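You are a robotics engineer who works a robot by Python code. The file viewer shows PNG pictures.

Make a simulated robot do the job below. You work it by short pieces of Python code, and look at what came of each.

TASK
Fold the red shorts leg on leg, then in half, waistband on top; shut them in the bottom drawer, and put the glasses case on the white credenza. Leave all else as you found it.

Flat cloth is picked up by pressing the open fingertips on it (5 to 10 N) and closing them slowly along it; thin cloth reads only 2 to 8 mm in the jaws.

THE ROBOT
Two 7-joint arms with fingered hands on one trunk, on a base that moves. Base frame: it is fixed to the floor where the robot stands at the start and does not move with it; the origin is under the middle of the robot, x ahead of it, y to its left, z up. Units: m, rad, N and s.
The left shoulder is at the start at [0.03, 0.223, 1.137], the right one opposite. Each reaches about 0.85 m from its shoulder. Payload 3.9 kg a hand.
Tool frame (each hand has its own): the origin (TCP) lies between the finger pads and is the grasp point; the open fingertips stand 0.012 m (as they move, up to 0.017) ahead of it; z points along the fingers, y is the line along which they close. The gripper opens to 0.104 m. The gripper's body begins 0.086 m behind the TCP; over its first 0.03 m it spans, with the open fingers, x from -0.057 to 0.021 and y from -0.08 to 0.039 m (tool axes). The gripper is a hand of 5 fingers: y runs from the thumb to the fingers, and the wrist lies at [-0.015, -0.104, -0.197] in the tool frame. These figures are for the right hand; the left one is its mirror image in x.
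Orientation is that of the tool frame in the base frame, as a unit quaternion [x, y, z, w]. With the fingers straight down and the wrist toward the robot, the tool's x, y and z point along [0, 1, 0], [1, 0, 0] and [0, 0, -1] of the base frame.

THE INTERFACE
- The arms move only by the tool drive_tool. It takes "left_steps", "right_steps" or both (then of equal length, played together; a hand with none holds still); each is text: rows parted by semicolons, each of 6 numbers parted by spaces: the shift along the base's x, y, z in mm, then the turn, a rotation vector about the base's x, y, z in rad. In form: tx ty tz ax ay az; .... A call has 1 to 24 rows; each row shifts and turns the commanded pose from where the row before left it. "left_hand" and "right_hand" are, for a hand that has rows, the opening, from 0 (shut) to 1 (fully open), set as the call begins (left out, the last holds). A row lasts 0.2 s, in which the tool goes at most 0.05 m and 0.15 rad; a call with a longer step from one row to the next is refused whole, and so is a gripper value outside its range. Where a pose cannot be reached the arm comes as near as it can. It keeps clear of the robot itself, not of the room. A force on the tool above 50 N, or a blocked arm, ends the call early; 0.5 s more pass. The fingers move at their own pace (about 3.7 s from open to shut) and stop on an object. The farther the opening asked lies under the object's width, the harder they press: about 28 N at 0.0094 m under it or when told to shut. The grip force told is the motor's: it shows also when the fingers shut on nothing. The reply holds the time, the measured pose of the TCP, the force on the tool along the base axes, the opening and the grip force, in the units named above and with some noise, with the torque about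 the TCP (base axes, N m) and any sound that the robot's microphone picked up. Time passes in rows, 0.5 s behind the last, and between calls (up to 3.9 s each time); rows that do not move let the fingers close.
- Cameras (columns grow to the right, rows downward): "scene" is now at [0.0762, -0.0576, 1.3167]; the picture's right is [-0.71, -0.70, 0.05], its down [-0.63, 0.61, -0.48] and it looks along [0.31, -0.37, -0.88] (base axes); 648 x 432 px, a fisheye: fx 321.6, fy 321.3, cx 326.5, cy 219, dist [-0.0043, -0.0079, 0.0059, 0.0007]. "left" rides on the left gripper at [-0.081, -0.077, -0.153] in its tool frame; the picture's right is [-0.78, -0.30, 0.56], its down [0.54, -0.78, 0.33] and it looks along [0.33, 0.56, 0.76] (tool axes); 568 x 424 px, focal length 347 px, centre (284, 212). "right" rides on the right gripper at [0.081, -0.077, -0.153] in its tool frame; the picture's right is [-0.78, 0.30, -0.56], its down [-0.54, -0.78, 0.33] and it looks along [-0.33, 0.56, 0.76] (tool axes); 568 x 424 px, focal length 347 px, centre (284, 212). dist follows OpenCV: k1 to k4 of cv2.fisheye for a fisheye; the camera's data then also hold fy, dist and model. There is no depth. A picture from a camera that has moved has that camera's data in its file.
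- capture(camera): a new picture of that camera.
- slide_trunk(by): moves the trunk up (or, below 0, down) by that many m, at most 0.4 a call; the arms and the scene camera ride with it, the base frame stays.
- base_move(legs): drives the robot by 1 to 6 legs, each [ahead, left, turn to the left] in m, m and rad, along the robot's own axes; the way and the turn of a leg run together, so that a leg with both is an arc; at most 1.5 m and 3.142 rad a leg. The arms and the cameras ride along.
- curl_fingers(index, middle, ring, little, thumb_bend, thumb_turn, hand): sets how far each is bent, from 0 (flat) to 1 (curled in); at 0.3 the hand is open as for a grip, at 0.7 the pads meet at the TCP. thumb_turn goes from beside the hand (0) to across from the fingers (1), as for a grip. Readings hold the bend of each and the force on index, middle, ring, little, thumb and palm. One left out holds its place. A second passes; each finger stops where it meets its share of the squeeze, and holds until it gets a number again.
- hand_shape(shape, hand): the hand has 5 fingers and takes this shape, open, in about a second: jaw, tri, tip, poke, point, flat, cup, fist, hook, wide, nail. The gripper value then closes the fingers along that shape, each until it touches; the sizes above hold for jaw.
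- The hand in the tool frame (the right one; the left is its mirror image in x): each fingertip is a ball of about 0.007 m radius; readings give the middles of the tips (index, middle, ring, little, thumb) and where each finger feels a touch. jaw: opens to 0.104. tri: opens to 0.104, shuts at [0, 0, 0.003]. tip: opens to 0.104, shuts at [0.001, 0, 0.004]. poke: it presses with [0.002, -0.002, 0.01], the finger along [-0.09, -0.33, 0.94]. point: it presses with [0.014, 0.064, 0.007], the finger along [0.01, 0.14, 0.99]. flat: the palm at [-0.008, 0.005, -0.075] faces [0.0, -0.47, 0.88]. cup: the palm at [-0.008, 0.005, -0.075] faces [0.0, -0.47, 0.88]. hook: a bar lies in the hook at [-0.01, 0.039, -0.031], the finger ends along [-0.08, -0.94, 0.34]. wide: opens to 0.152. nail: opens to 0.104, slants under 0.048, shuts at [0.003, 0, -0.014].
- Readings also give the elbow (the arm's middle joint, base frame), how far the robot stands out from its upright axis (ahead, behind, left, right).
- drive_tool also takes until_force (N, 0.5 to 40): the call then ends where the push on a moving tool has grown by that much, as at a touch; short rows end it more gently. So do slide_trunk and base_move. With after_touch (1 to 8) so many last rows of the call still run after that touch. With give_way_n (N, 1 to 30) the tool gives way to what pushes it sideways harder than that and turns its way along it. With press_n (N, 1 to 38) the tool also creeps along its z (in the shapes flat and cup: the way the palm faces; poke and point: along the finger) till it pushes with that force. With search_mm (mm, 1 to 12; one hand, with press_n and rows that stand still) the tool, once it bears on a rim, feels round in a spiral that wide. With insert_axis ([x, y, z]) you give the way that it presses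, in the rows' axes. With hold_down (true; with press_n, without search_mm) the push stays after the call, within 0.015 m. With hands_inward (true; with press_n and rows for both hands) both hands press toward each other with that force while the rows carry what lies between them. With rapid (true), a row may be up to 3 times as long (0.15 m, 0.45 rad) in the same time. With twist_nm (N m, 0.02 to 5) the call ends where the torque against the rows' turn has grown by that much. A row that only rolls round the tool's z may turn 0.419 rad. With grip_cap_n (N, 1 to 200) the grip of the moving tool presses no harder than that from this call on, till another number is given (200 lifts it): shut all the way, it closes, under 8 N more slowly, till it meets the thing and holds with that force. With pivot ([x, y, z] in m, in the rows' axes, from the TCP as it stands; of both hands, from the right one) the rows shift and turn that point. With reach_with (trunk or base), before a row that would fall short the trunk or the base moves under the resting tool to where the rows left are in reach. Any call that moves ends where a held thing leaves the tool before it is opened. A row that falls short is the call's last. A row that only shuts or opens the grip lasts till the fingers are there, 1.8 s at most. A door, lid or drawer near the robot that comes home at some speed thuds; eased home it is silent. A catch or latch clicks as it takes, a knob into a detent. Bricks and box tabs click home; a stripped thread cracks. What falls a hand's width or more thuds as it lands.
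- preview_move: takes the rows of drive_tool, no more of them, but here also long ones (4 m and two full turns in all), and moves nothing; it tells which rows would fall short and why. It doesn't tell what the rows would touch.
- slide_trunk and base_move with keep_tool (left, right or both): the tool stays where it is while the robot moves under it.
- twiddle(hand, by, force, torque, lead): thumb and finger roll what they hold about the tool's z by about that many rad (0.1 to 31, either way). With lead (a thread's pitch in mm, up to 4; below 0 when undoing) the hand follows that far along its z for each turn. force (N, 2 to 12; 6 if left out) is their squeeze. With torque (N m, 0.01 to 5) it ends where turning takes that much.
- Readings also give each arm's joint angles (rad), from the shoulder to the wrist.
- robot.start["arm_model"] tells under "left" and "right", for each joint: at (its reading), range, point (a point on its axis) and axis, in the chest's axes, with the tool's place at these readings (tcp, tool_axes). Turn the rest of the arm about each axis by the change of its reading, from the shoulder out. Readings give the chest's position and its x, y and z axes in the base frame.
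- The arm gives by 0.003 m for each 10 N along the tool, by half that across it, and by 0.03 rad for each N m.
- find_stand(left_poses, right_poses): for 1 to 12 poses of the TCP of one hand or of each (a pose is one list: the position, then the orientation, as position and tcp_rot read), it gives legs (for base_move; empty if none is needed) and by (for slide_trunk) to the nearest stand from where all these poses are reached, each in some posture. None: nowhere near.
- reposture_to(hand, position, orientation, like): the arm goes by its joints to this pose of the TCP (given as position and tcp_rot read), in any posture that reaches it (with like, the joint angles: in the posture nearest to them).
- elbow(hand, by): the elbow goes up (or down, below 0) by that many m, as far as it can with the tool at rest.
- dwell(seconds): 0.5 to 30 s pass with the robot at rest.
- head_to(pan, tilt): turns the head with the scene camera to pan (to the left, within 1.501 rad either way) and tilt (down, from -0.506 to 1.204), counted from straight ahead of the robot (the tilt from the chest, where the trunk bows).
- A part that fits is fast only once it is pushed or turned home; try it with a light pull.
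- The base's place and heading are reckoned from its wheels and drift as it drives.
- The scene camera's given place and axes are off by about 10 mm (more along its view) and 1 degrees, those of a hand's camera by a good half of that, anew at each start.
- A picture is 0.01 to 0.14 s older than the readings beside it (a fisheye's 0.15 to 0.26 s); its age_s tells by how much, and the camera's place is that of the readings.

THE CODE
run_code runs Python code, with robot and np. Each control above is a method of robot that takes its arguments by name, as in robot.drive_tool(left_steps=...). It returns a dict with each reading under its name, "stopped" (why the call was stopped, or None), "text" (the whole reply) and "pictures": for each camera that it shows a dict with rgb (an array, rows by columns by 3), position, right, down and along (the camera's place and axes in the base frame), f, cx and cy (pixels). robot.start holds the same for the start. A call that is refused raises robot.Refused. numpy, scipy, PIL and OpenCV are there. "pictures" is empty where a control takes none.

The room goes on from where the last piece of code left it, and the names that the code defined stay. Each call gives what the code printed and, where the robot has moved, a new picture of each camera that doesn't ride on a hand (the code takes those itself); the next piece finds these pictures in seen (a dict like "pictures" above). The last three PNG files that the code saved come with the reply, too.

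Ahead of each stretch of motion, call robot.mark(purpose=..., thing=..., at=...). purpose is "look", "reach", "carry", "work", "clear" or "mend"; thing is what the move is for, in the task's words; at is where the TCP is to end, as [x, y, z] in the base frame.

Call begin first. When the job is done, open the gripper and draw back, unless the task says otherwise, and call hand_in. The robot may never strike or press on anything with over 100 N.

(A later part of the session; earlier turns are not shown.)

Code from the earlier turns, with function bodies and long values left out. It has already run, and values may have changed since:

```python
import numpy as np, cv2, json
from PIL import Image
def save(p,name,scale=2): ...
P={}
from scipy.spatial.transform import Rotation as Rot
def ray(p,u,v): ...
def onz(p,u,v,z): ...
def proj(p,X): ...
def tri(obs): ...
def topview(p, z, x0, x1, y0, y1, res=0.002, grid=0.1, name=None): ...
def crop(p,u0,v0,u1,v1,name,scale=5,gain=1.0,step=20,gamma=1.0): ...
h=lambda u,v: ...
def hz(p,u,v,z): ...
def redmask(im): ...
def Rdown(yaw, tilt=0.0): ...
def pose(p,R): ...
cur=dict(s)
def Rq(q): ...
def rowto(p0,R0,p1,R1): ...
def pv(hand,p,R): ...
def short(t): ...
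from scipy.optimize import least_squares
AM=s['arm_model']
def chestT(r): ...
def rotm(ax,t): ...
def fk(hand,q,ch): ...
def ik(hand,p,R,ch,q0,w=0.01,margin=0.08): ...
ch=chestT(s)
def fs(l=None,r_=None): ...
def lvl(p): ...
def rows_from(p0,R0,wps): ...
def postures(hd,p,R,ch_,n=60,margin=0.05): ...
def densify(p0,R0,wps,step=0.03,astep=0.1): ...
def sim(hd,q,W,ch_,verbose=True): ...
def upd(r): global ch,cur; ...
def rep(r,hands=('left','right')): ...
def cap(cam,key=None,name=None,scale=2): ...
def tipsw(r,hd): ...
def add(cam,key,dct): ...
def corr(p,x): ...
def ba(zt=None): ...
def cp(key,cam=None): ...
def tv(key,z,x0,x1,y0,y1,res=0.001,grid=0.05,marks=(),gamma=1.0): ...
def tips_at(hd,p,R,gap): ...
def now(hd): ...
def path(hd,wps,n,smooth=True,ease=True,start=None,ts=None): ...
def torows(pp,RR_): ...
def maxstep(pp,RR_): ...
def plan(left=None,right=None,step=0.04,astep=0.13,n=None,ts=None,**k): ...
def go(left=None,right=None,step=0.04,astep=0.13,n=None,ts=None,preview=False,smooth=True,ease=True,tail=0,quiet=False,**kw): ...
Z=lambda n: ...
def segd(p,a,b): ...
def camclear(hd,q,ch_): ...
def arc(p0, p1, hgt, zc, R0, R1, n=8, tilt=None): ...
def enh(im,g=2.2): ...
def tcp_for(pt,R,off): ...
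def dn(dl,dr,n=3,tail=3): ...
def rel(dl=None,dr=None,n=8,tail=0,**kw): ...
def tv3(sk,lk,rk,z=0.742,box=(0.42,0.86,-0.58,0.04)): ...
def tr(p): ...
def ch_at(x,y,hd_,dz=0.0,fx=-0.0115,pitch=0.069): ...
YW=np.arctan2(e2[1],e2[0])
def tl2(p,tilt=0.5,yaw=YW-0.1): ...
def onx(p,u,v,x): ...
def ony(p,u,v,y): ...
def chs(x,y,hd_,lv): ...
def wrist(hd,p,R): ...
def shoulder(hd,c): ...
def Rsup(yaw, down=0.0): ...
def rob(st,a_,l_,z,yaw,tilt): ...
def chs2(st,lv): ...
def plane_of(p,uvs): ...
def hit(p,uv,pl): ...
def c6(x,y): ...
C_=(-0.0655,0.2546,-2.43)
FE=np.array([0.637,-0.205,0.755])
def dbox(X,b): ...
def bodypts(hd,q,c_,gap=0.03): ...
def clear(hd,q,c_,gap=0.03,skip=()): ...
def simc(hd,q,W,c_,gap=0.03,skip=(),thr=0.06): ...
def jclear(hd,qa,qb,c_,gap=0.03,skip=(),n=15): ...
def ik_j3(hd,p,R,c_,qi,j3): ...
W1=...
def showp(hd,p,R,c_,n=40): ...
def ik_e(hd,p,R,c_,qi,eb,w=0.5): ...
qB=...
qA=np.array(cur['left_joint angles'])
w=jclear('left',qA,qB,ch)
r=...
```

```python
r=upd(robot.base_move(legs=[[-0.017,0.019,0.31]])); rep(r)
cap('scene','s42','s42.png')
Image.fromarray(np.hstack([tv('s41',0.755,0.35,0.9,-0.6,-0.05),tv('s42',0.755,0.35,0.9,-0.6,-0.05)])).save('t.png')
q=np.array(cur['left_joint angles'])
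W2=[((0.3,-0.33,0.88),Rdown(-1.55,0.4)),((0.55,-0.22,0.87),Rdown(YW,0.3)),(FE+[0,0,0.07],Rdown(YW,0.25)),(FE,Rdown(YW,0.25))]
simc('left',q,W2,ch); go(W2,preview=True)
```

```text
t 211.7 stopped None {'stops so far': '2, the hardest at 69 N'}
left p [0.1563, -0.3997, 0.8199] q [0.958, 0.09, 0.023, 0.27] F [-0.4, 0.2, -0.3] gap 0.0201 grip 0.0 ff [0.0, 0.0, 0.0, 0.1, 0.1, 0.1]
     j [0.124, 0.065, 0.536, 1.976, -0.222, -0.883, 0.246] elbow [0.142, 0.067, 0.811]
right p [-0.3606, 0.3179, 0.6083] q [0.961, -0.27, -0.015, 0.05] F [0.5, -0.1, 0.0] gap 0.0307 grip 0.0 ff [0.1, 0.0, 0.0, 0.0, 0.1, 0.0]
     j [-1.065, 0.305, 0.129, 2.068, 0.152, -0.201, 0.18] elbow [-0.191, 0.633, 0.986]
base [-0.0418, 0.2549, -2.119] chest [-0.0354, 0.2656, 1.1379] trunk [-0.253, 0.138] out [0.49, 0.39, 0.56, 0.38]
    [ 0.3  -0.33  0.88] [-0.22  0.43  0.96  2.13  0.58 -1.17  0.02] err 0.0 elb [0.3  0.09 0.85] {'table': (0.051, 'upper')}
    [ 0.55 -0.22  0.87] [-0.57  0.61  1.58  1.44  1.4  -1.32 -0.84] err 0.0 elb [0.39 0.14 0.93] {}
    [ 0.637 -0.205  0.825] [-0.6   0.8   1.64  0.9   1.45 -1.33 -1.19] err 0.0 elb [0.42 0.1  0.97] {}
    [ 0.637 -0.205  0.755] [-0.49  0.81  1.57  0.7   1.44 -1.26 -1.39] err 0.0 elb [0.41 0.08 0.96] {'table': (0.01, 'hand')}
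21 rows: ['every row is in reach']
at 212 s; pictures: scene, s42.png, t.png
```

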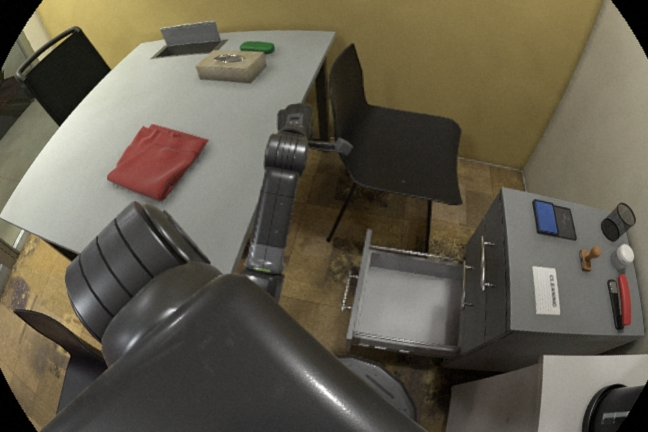

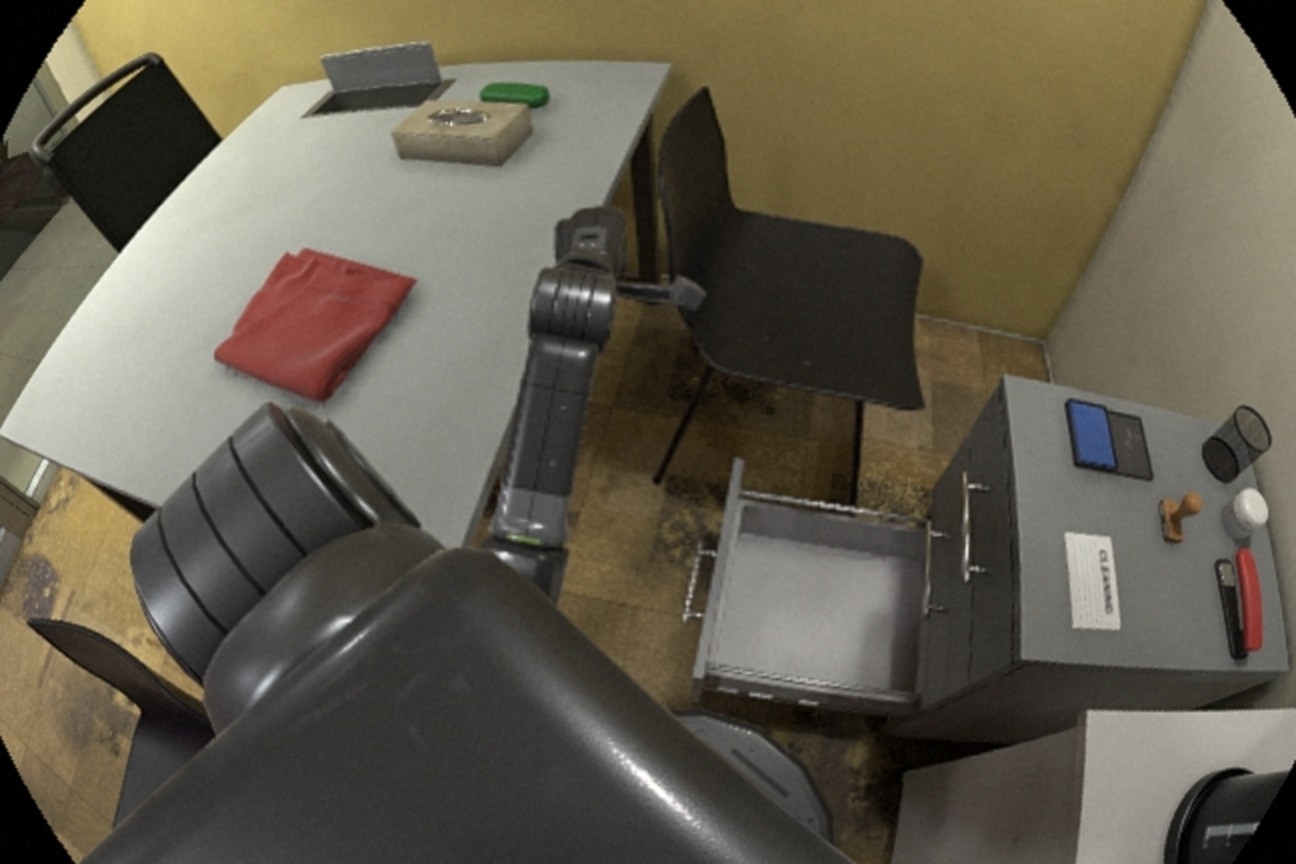

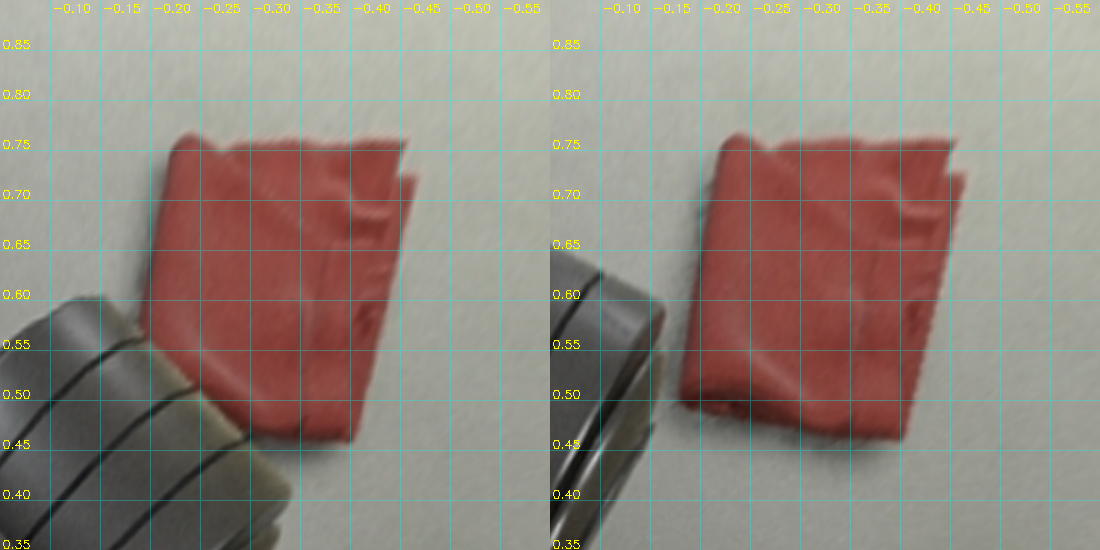

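```python
YS=-1.735; RP=Rdown(YS,0.25); eS=np.array([np.cos(YS),np.sin(YS),0])
FE=np.array([0.633,-0.2,0.75])+0.02*eS
robot.mark(purpose='reach',thing='folded red shorts',at=[float(x) for x in FE])
W2=[((0.3,-0.34,0.875),Rdown(-1.55,0.4)),((0.55,-0.235,0.865),Rdown(YS,0.3)),(FE+[0,0,0.065],RP)]
r=go(W2,left_hand=0.5,grip_cap_n=14)
cap('scene','s43','s43.png');cap('left','l43','l43.png')
tp=tipsw(cur,'left'); print(tp.round(3))
Image.fromarray(np.hstack([tv('l43',0.748,0.45,0.85,-0.5,-0.1,res=0.0007,marks=tp),tv('s43',0.748,0.45,0.85,-0.5,-0.1,res=0.0007,marks=tp)])).save('t.png')
```

```text
t 216.4 stopped None {"left joints allow a turn about the tool's z of": [0.349, -3.142], 'stops so far': '2, the hardest at 69 N'}
left p [0.6297, -0.2208, 0.8144] q [0.989, -0.084, -0.009, 0.125] F [-0.2, 0.2, 0.1] gap 0.0505 grip 0.1 ff [0.0, 0.1, 0.1, 0.0, 0.0, 0.1]
     j [-0.642, 0.813, 1.518, 0.883, 1.562, -1.236, -1.197] elbow [0.419, 0.098, 0.976]
base [-0.0417, 0.2549, -2.119] chest [-0.0327, 0.2663, 1.1379] trunk [-0.253, 0.138] out [0.26, 0.4, 0.88, 0.38]
[[ 0.618 -0.252  0.819]
 [ 0.636 -0.255  0.818]
 [ 0.652 -0.257  0.823]
 [ 0.665 -0.259  0.835]
 [ 0.635 -0.189  0.803]]
at 216 s; pictures: scene, s43.png, l43.png, t.png
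```

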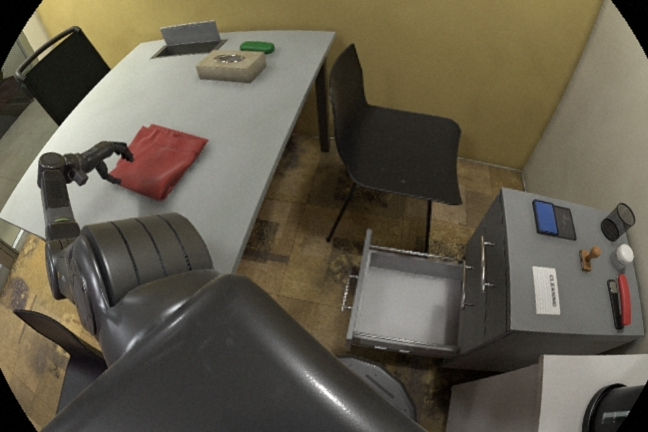

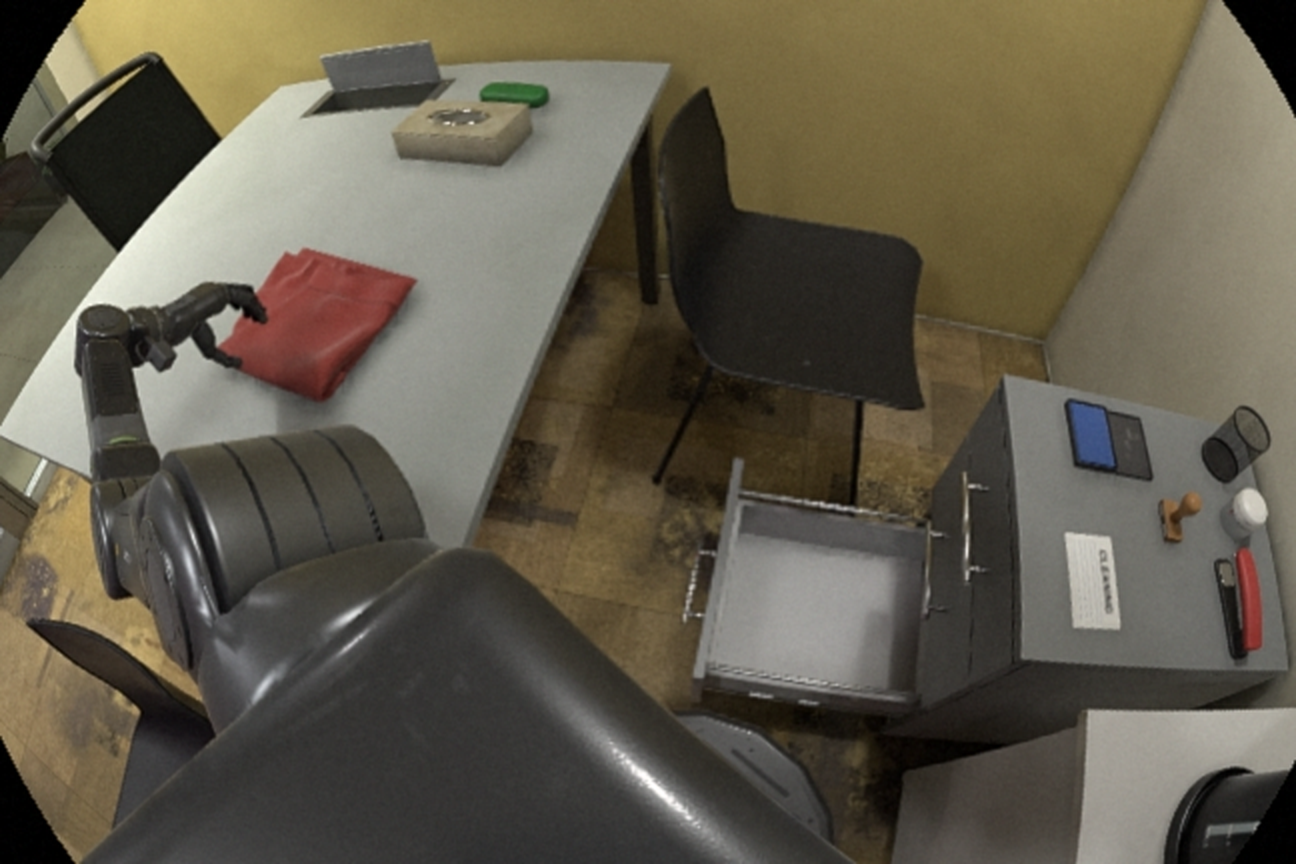

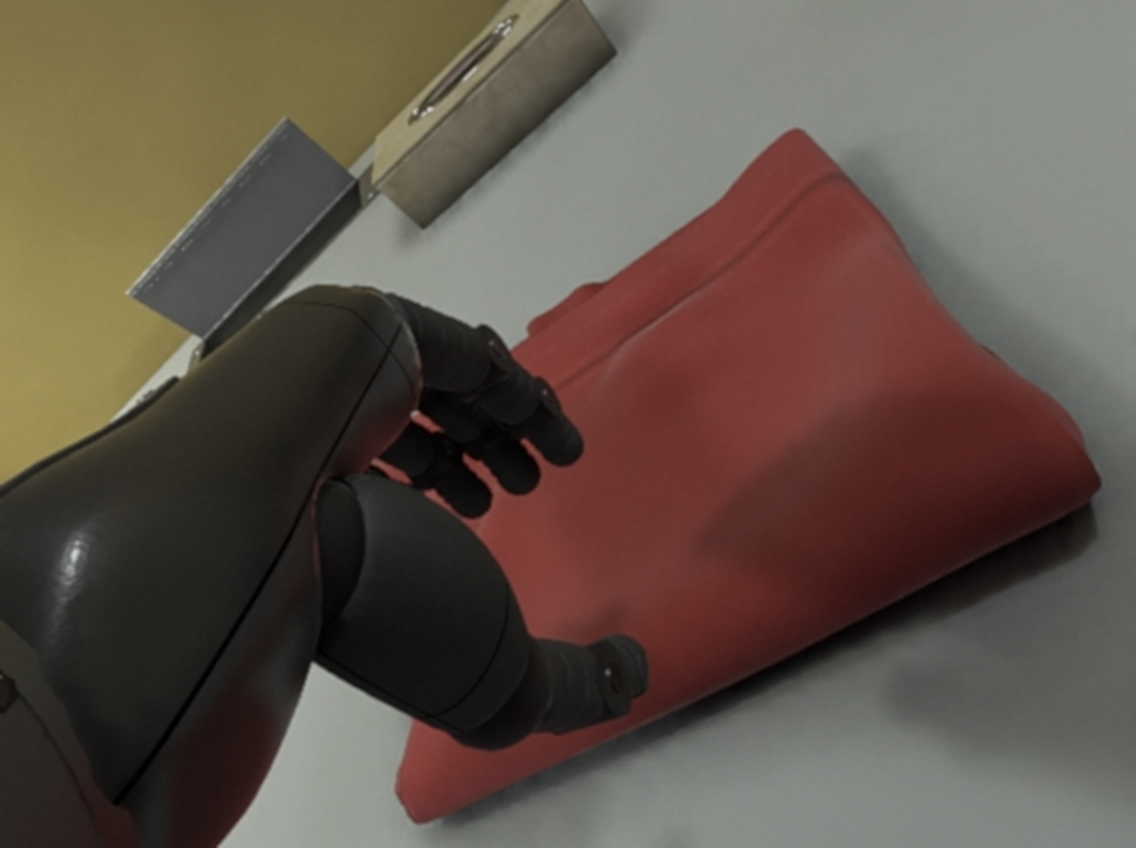

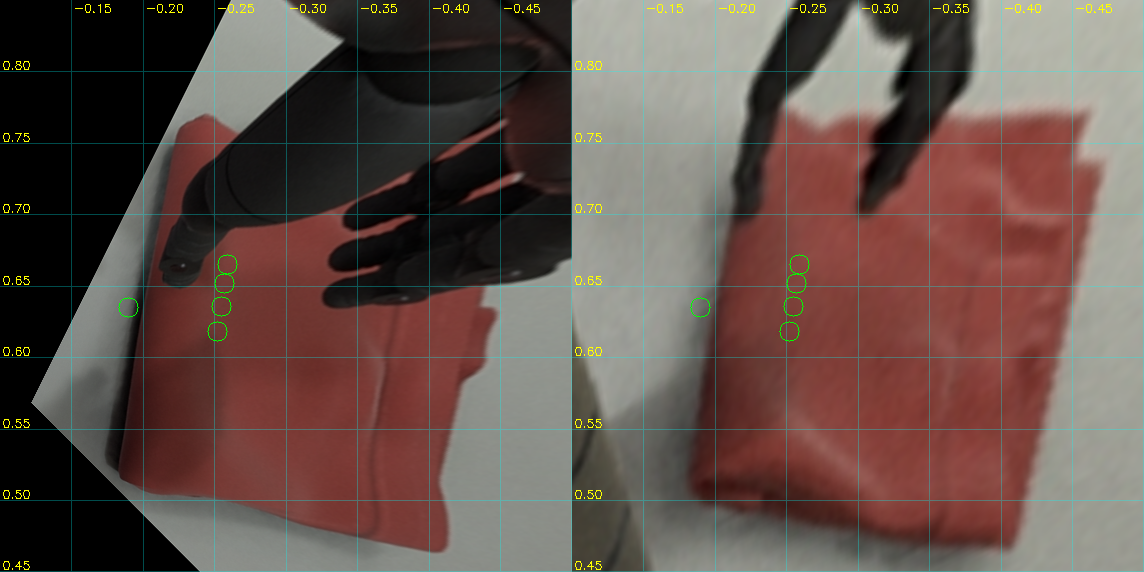

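```python
r=rel([-3,-1,-45],n=5)
r=rel([0,0,-26],n=7,until_force=6)
print(tipsw(cur,'left').round(4))
cap('left','l44','l44.png')
```

```text
t 217.9 stopped None {"left joints allow a turn about the tool's z of": [0.175, -3.142], 'stops so far': '2, the hardest at 69 N'}
left p [0.6266, -0.2218, 0.769] q [0.989, -0.084, -0.009, 0.125] F [-0.3, 0.1, 0.3] gap 0.0505 grip 0.0 ff [0.1, 0.0, 0.0, 0.1, 0.0, 0.0]
     j [-0.555, 0.806, 1.461, 0.78, 1.555, -1.197, -1.309] elbow [0.41, 0.087, 0.962]
base [-0.0417, 0.2549, -2.119] chest [-0.0327, 0.2661, 1.1379] trunk [-0.253, 0.138] out [0.26, 0.4, 0.88, 0.38]
t 219.9 stopped stopped in row 7 (left hand): the force on the tool changed by as much as was asked; the commanded pose now lies on the row's line, as far along as the tool got {'left_touch': [None, None, None, None, [-0.0049, -0.0388, 0.012]], "left joints allow a turn about the tool's z of": [0.175, -3.142], 'stops so far': '2, the hardest at 69 N', 'stopped in row 7 (left hand)': "the force on the tool changed by as much as was asked; the commanded pose now lies on the row's line, as far along as the tool got"}
left p [0.6275, -0.2221, 0.7508] q [0.989, -0.084, -0.009, 0.124] F [0.1, -0.2, 1.9] gap 0.0518 grip 0.0 ff [0.1, 0.0, 0.0, 0.0, 1.6, 0.1]
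     j [-0.518, 0.82, 1.442, 0.703, 1.553, -1.185, -1.372] elbow [0.408, 0.078, 0.961]
base [-0.0417, 0.2549, -2.119] chest [-0.0329, 0.2663, 1.1379] trunk [-0.253, 0.138] out [0.26, 0.4, 0.88, 0.38]
[[ 0.6158 -0.2533  0.7556]
 [ 0.6334 -0.2563  0.7547]
 [ 0.6494 -0.2582  0.7594]
 [ 0.6628 -0.2599  0.7714]
 [ 0.6331 -0.1906  0.7398]]
at 220 s; pictures: scene, l44.png
```

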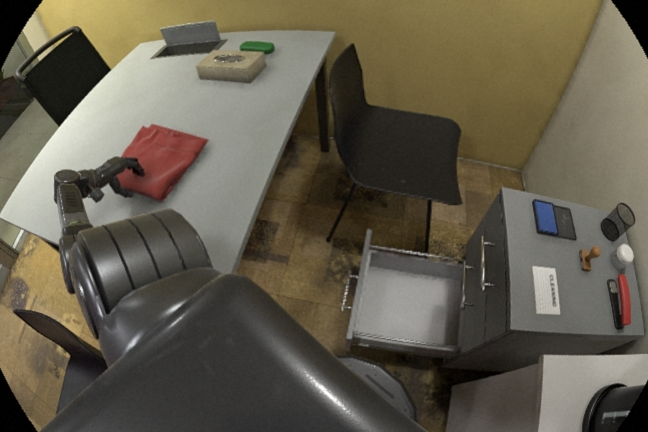

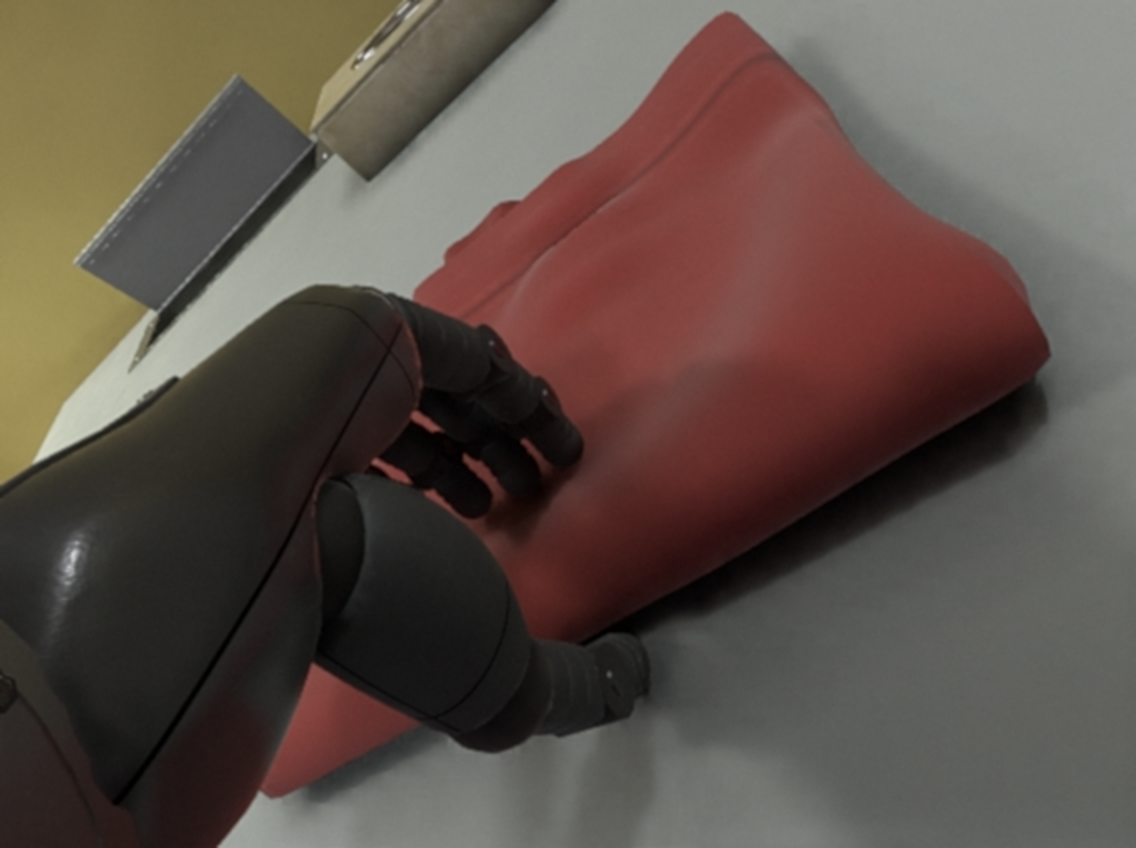

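```python
p0,R0=now('left'); th=tipsw(cur,'left')[4]
ax=np.cross([0,0,1],eS)   # positive turn about this lowers the finger side
w=ax*0.16/5
rows=['%.3f %.3f 0 %.4f %.4f %.4f'%(*(eS[:2]*0.6),*w)]*5+['0 0 0 0 0 0']*5
r=upd(robot.drive_tool(left_steps='; '.join(rows),pivot=[float(x) for x in th-p0],press_n=7)); rep(r,['left'])
print(tipsw(cur,'left').round(4)); print(now('left')[1].round(3))
cap('left','l45','l45.png')
```

```text
t 222.4 stopped None {'left_mean force': [0.1, 1.97, 5.96], 'right_mean force': [0.31, 0.01, -0.23], "left joints allow a turn about the tool's z of": [0.175, -2.793], 'stops so far': '2, the hardest at 69 N'}
left p [0.6262, -0.2268, 0.7459] q [0.995, -0.084, -0.004, 0.049] F [0.3, 2.4, 6.7] gap 0.0518 grip 0.1 ff [0.1, 0.0, 0.1, 0.0, 0.1, 0.0]
     j [-0.529, 0.887, 1.342, 0.686, 1.471, -1.173, -1.255] elbow [0.414, 0.063, 0.975]
base [-0.0417, 0.2549, -2.119] chest [-0.0337, 0.2671, 1.1379] trunk [-0.253, 0.138] out [0.26, 0.4, 0.89, 0.38]
[[ 0.6144 -0.2584  0.7457]
 [ 0.6321 -0.2612  0.7448]
 [ 0.648  -0.2638  0.7495]
 [ 0.6611 -0.2673  0.7614]
 [ 0.632  -0.194   0.7398]]
[[ 0.986 -0.167 -0.016]
 [-0.168 -0.981 -0.097]
 [ 0.     0.098 -0.995]]
at 222 s; pictures: scene, l45.png
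```

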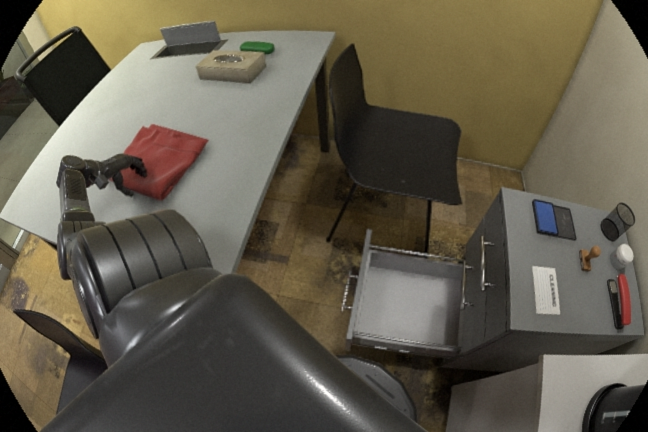

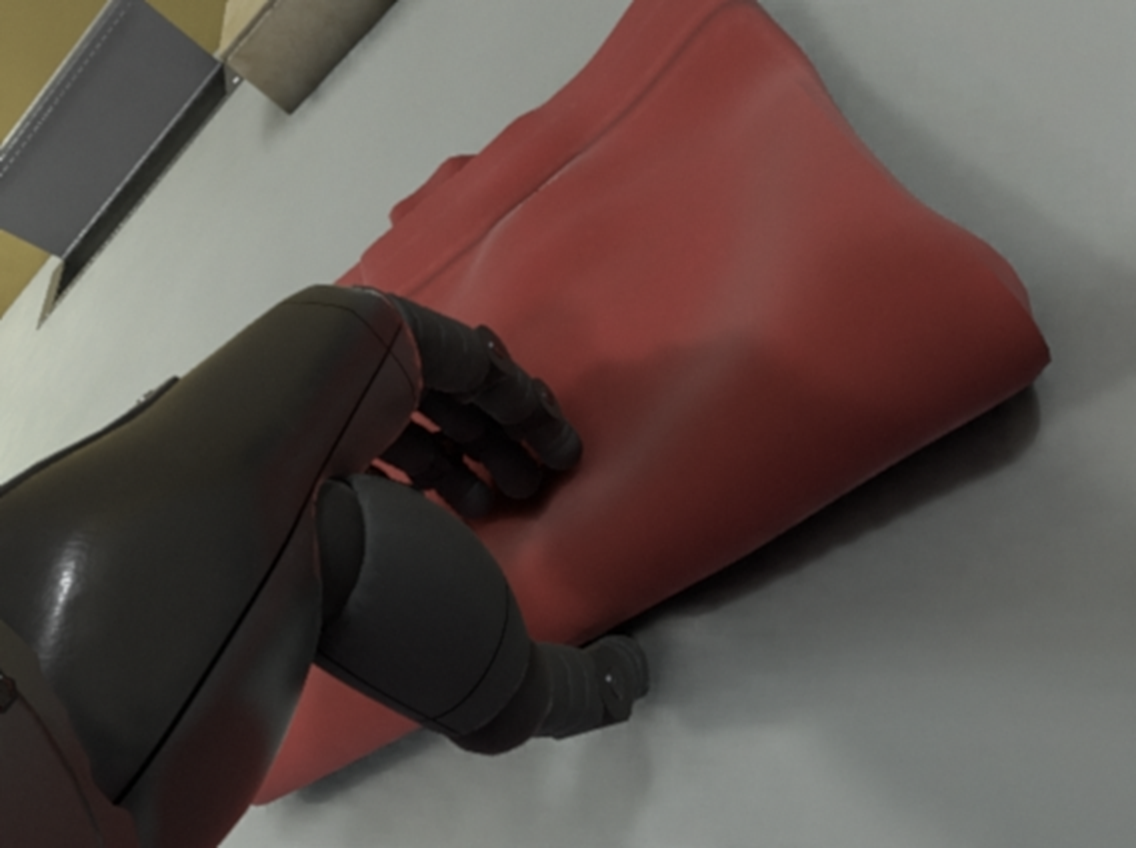

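```python
robot.mark(purpose='work',thing='folded red shorts',at=[0.624,-0.24,0.746])
rows=['%.3f %.3f 0 0 0 0'%tuple(eS[:2]*1.8)]*8+['0 0 0 0 0 0']*6
r=upd(robot.drive_tool(left_steps='; '.join(rows),press_n=7,left_hand=0.0,grip_cap_n=14)); rep(r,['left'])
print(tipsw(cur,'left').round(4))
cap('left','l46','l46.png');cap('scene','s46'); crop(P['s46'],60,100,240,230,'c1.png',scale=6)
```

```text
t 225.5 stopped None {'left_mean force': [0.12, 0.35, 7.09], 'right_mean force': [0.32, 0.04, -0.24], "left joints allow a turn about the tool's z of": [0.175, -2.793], 'stops so far': '2, the hardest at 69 N'}
left p [0.6235, -0.2418, 0.7481] q [0.995, -0.084, -0.003, 0.048] F [0.5, 1.0, 6.7] gap 0.0115 grip 13.5 ff [0.1, 0.0, 0.0, 0.1, 0.0, 0.0]
     j [-0.497, 0.92, 1.312, 0.658, 1.459, -1.162, -1.244] elbow [0.414, 0.051, 0.978]
base [-0.0417, 0.2549, -2.119] chest [-0.0336, 0.2668, 1.1379] trunk [-0.253, 0.138] out [0.26, 0.4, 0.89, 0.38]
[[ 0.6163 -0.252   0.7464]
 [ 0.633  -0.2542  0.7446]
 [ 0.6489 -0.2543  0.748 ]
 [ 0.6647 -0.2563  0.7621]
 [ 0.6267 -0.2288  0.744 ]]
at 226 s; pictures: scene, l46.png, c1.png
```

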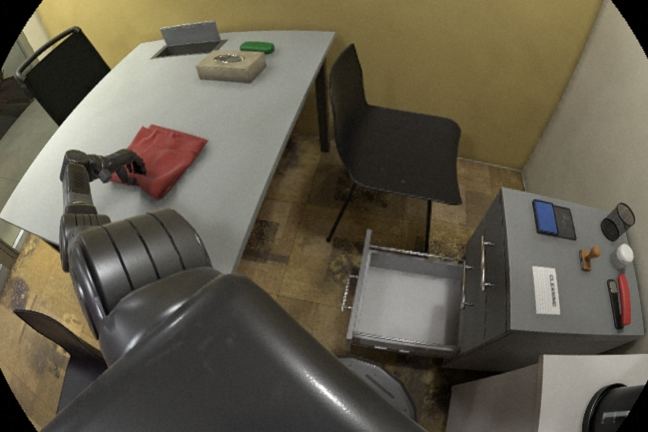

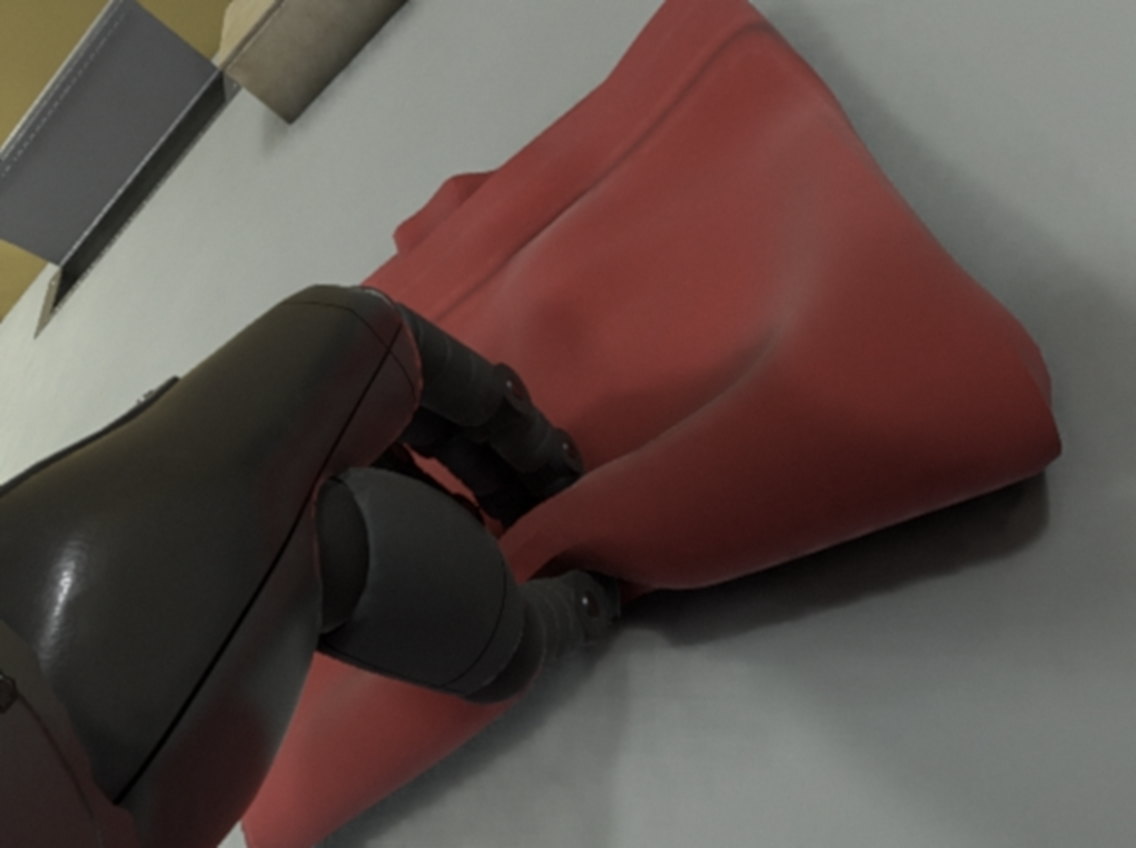

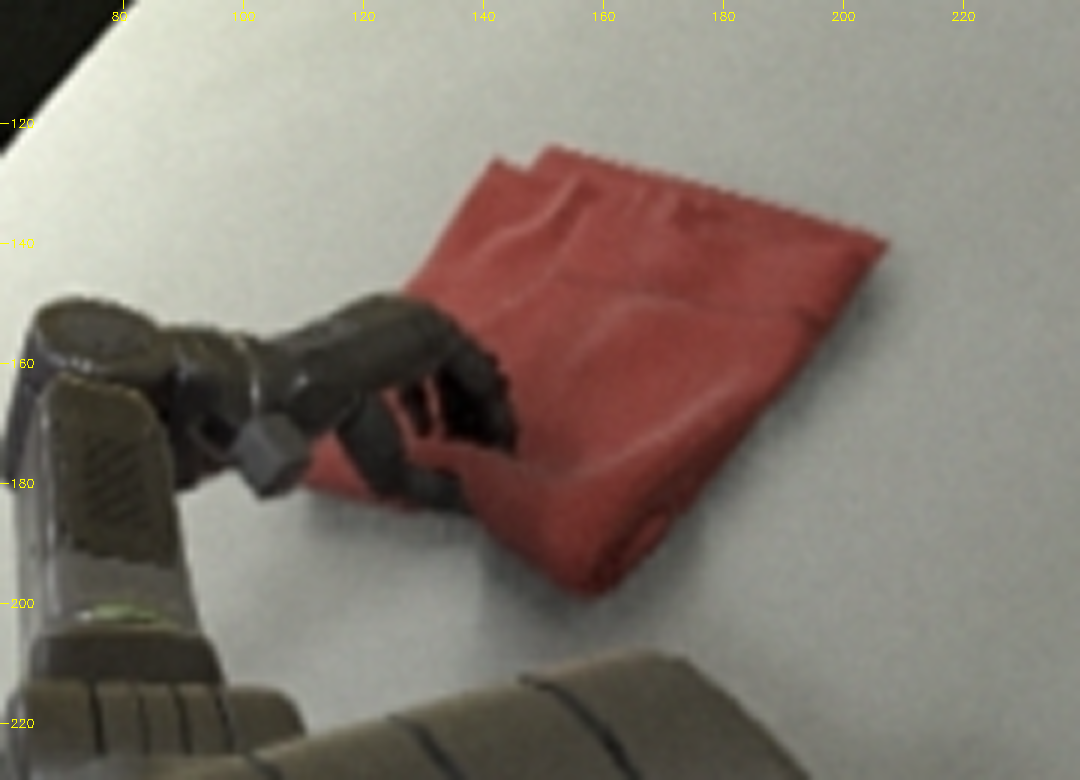

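```python
robot.mark(purpose='carry',thing='folded red shorts',at=[-0.205,-0.17,0.09])
p0,R0=now('left')
r=go([(p0+[0,0,0.04]+0.002*eS,R0),(p0+[0,0,0.11]+0.025*eS,R0)],step=0.015)
cap('left','l47','l47.png');cap('scene','s47'); crop(P['s47'],60,90,240,230,'c1.png',scale=6)
```

```text
t 228.3 stopped None {"left joints allow a turn about the tool's z of": [0.349, -2.793], 'stops so far': '2, the hardest at 69 N'}
left p [0.6194, -0.2653, 0.8536] q [0.995, -0.084, -0.005, 0.044] F [0.0, -0.2, -1.7] gap 0.0056 grip 14.6 ff [0.1, 0.0, 0.1, 0.0, 0.1, 0.0]
     j [-0.661, 0.986, 1.457, 0.867, 1.433, -1.281, -0.981] elbow [0.431, 0.057, 1.012]
base [-0.0417, 0.2549, -2.119] chest [-0.0325, 0.2657, 1.1379] trunk [-0.253, 0.138] out [0.26, 0.4, 0.9, 0.38]
at 228 s; pictures: scene, l47.png, c1.png
```

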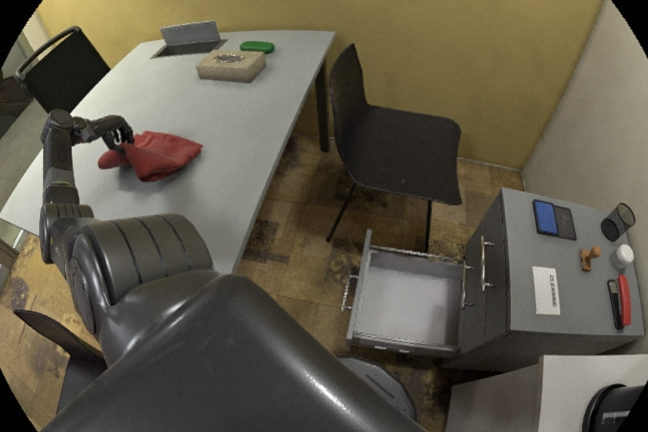

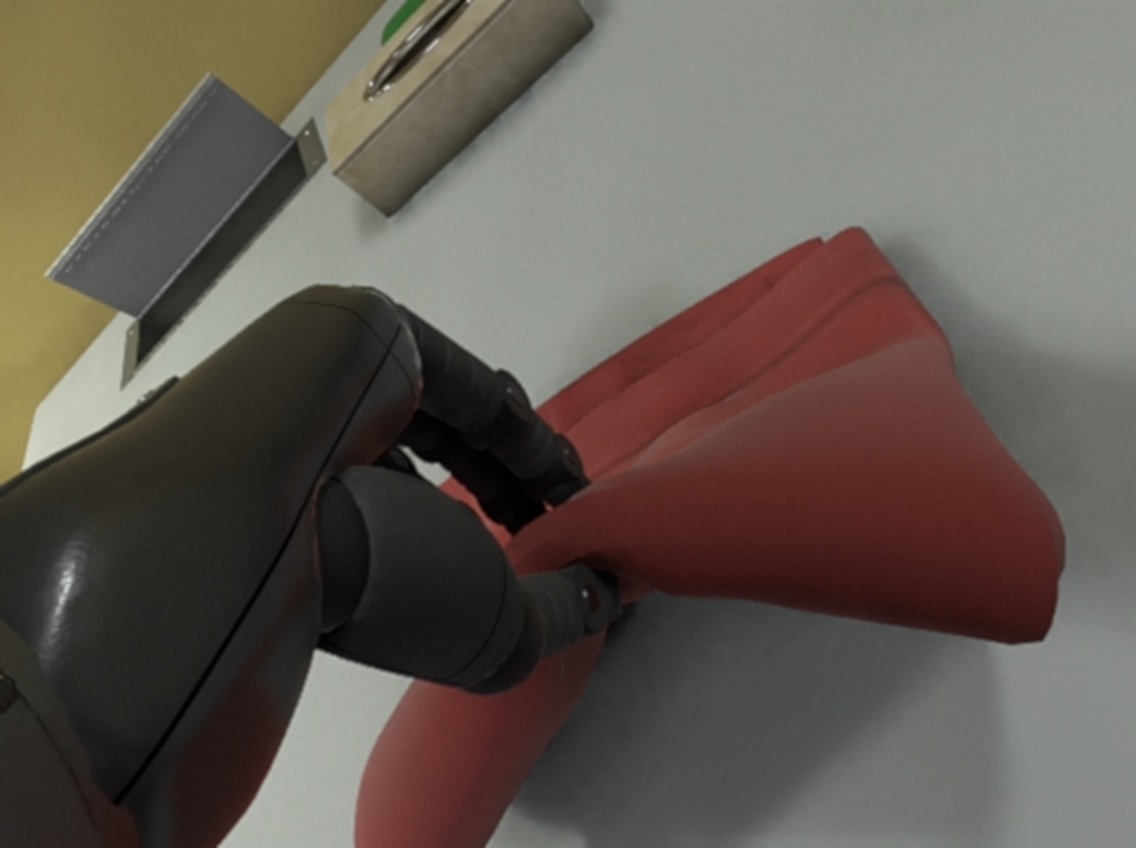

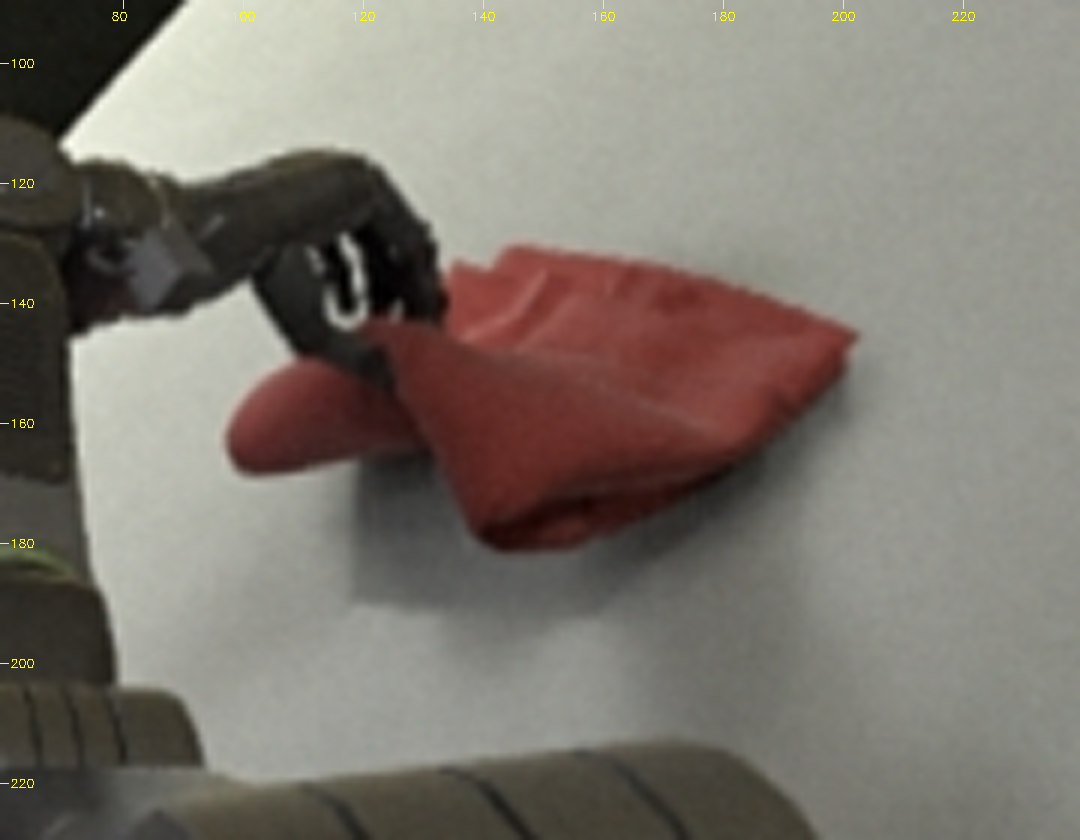

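```python
p0,R0=now('left')
q=np.array(cur['left_joint angles'])
Wl=[((0.61,-0.29,0.94),Rdown(YS,0.12)),((0.57,-0.31,1.02),Rdown(-1.7,0.2))]
Wc=[((0.3,-0.34,1.025),Rdown(-1.62,0.2)),((0.03,-0.36,1.0),Rdown(-1.57,0.2)),((-0.14,-0.36,0.86),Rdown(-1.57,0.15)),((-0.195,-0.35,0.66),Rdown(-1.57,0.1))]
simc('left',q,Wl+Wc,ch); go(Wl+Wc,preview=True)
r=go(Wl,step=0.022)
cap('left','l48','l48.png');cap('scene','s48','s48.png')
```

```text
[ 0.61 -0.29  0.94] [-0.75  1.07  1.61  0.95  1.41 -1.37 -0.83] err 0.0 elb [0.45 0.05 1.04] {}
    [ 0.57 -0.31  1.02] [-0.78  1.09  1.72  1.17  1.37 -1.42 -0.59] err 0.0 elb [0.45 0.04 1.05] {}
    [ 0.3   -0.34   1.025] [-0.77  1.12  1.35  2.03  1.09 -1.34  0.45] err 0.0 elb [0.44 0.03 1.05] {}
    [ 0.03 -0.36  1.  ] [-0.97  1.92  1.08  2.11  0.88 -1.38  1.5 ] err 0.0 elb [ 0.34 -0.14  1.19] {}
    [-0.14 -0.36  0.86] [-1.12  2.54  0.75  1.79  0.87 -1.05  2.04] err 0.025 elb [ 0.15 -0.2   1.22] {}
    [-0.195 -0.35   0.66 ] [-1.12  2.54  0.43  1.8   0.62 -0.57  2.37] err 0.192 elb [ 0.16 -0.2   1.22] {}
24 rows: ['every row is in reach']
t 230.9 stopped None {"left joints allow a turn about the tool's z of": [0.698, -2.269], 'stops so far': '2, the hardest at 69 N'}
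left p [0.5704, -0.3102, 1.0207] q [0.993, -0.063, -0.006, 0.1] F [-0.1, 0.3, -2.5] gap 0.0056 grip 14.3 ff [0.0, 0.0, 0.1, 0.0, 0.0, 0.0]
     j [-0.794, 1.098, 1.728, 1.15, 1.381, -1.412, -0.595] elbow [0.442, 0.043, 1.053]
base [-0.0417, 0.2549, -2.119] chest [-0.0327, 0.2655, 1.1379] trunk [-0.253, 0.138] out [0.26, 0.39, 0.88, 0.38]
at 231 s; pictures: scene, l48.png, s48.png
```

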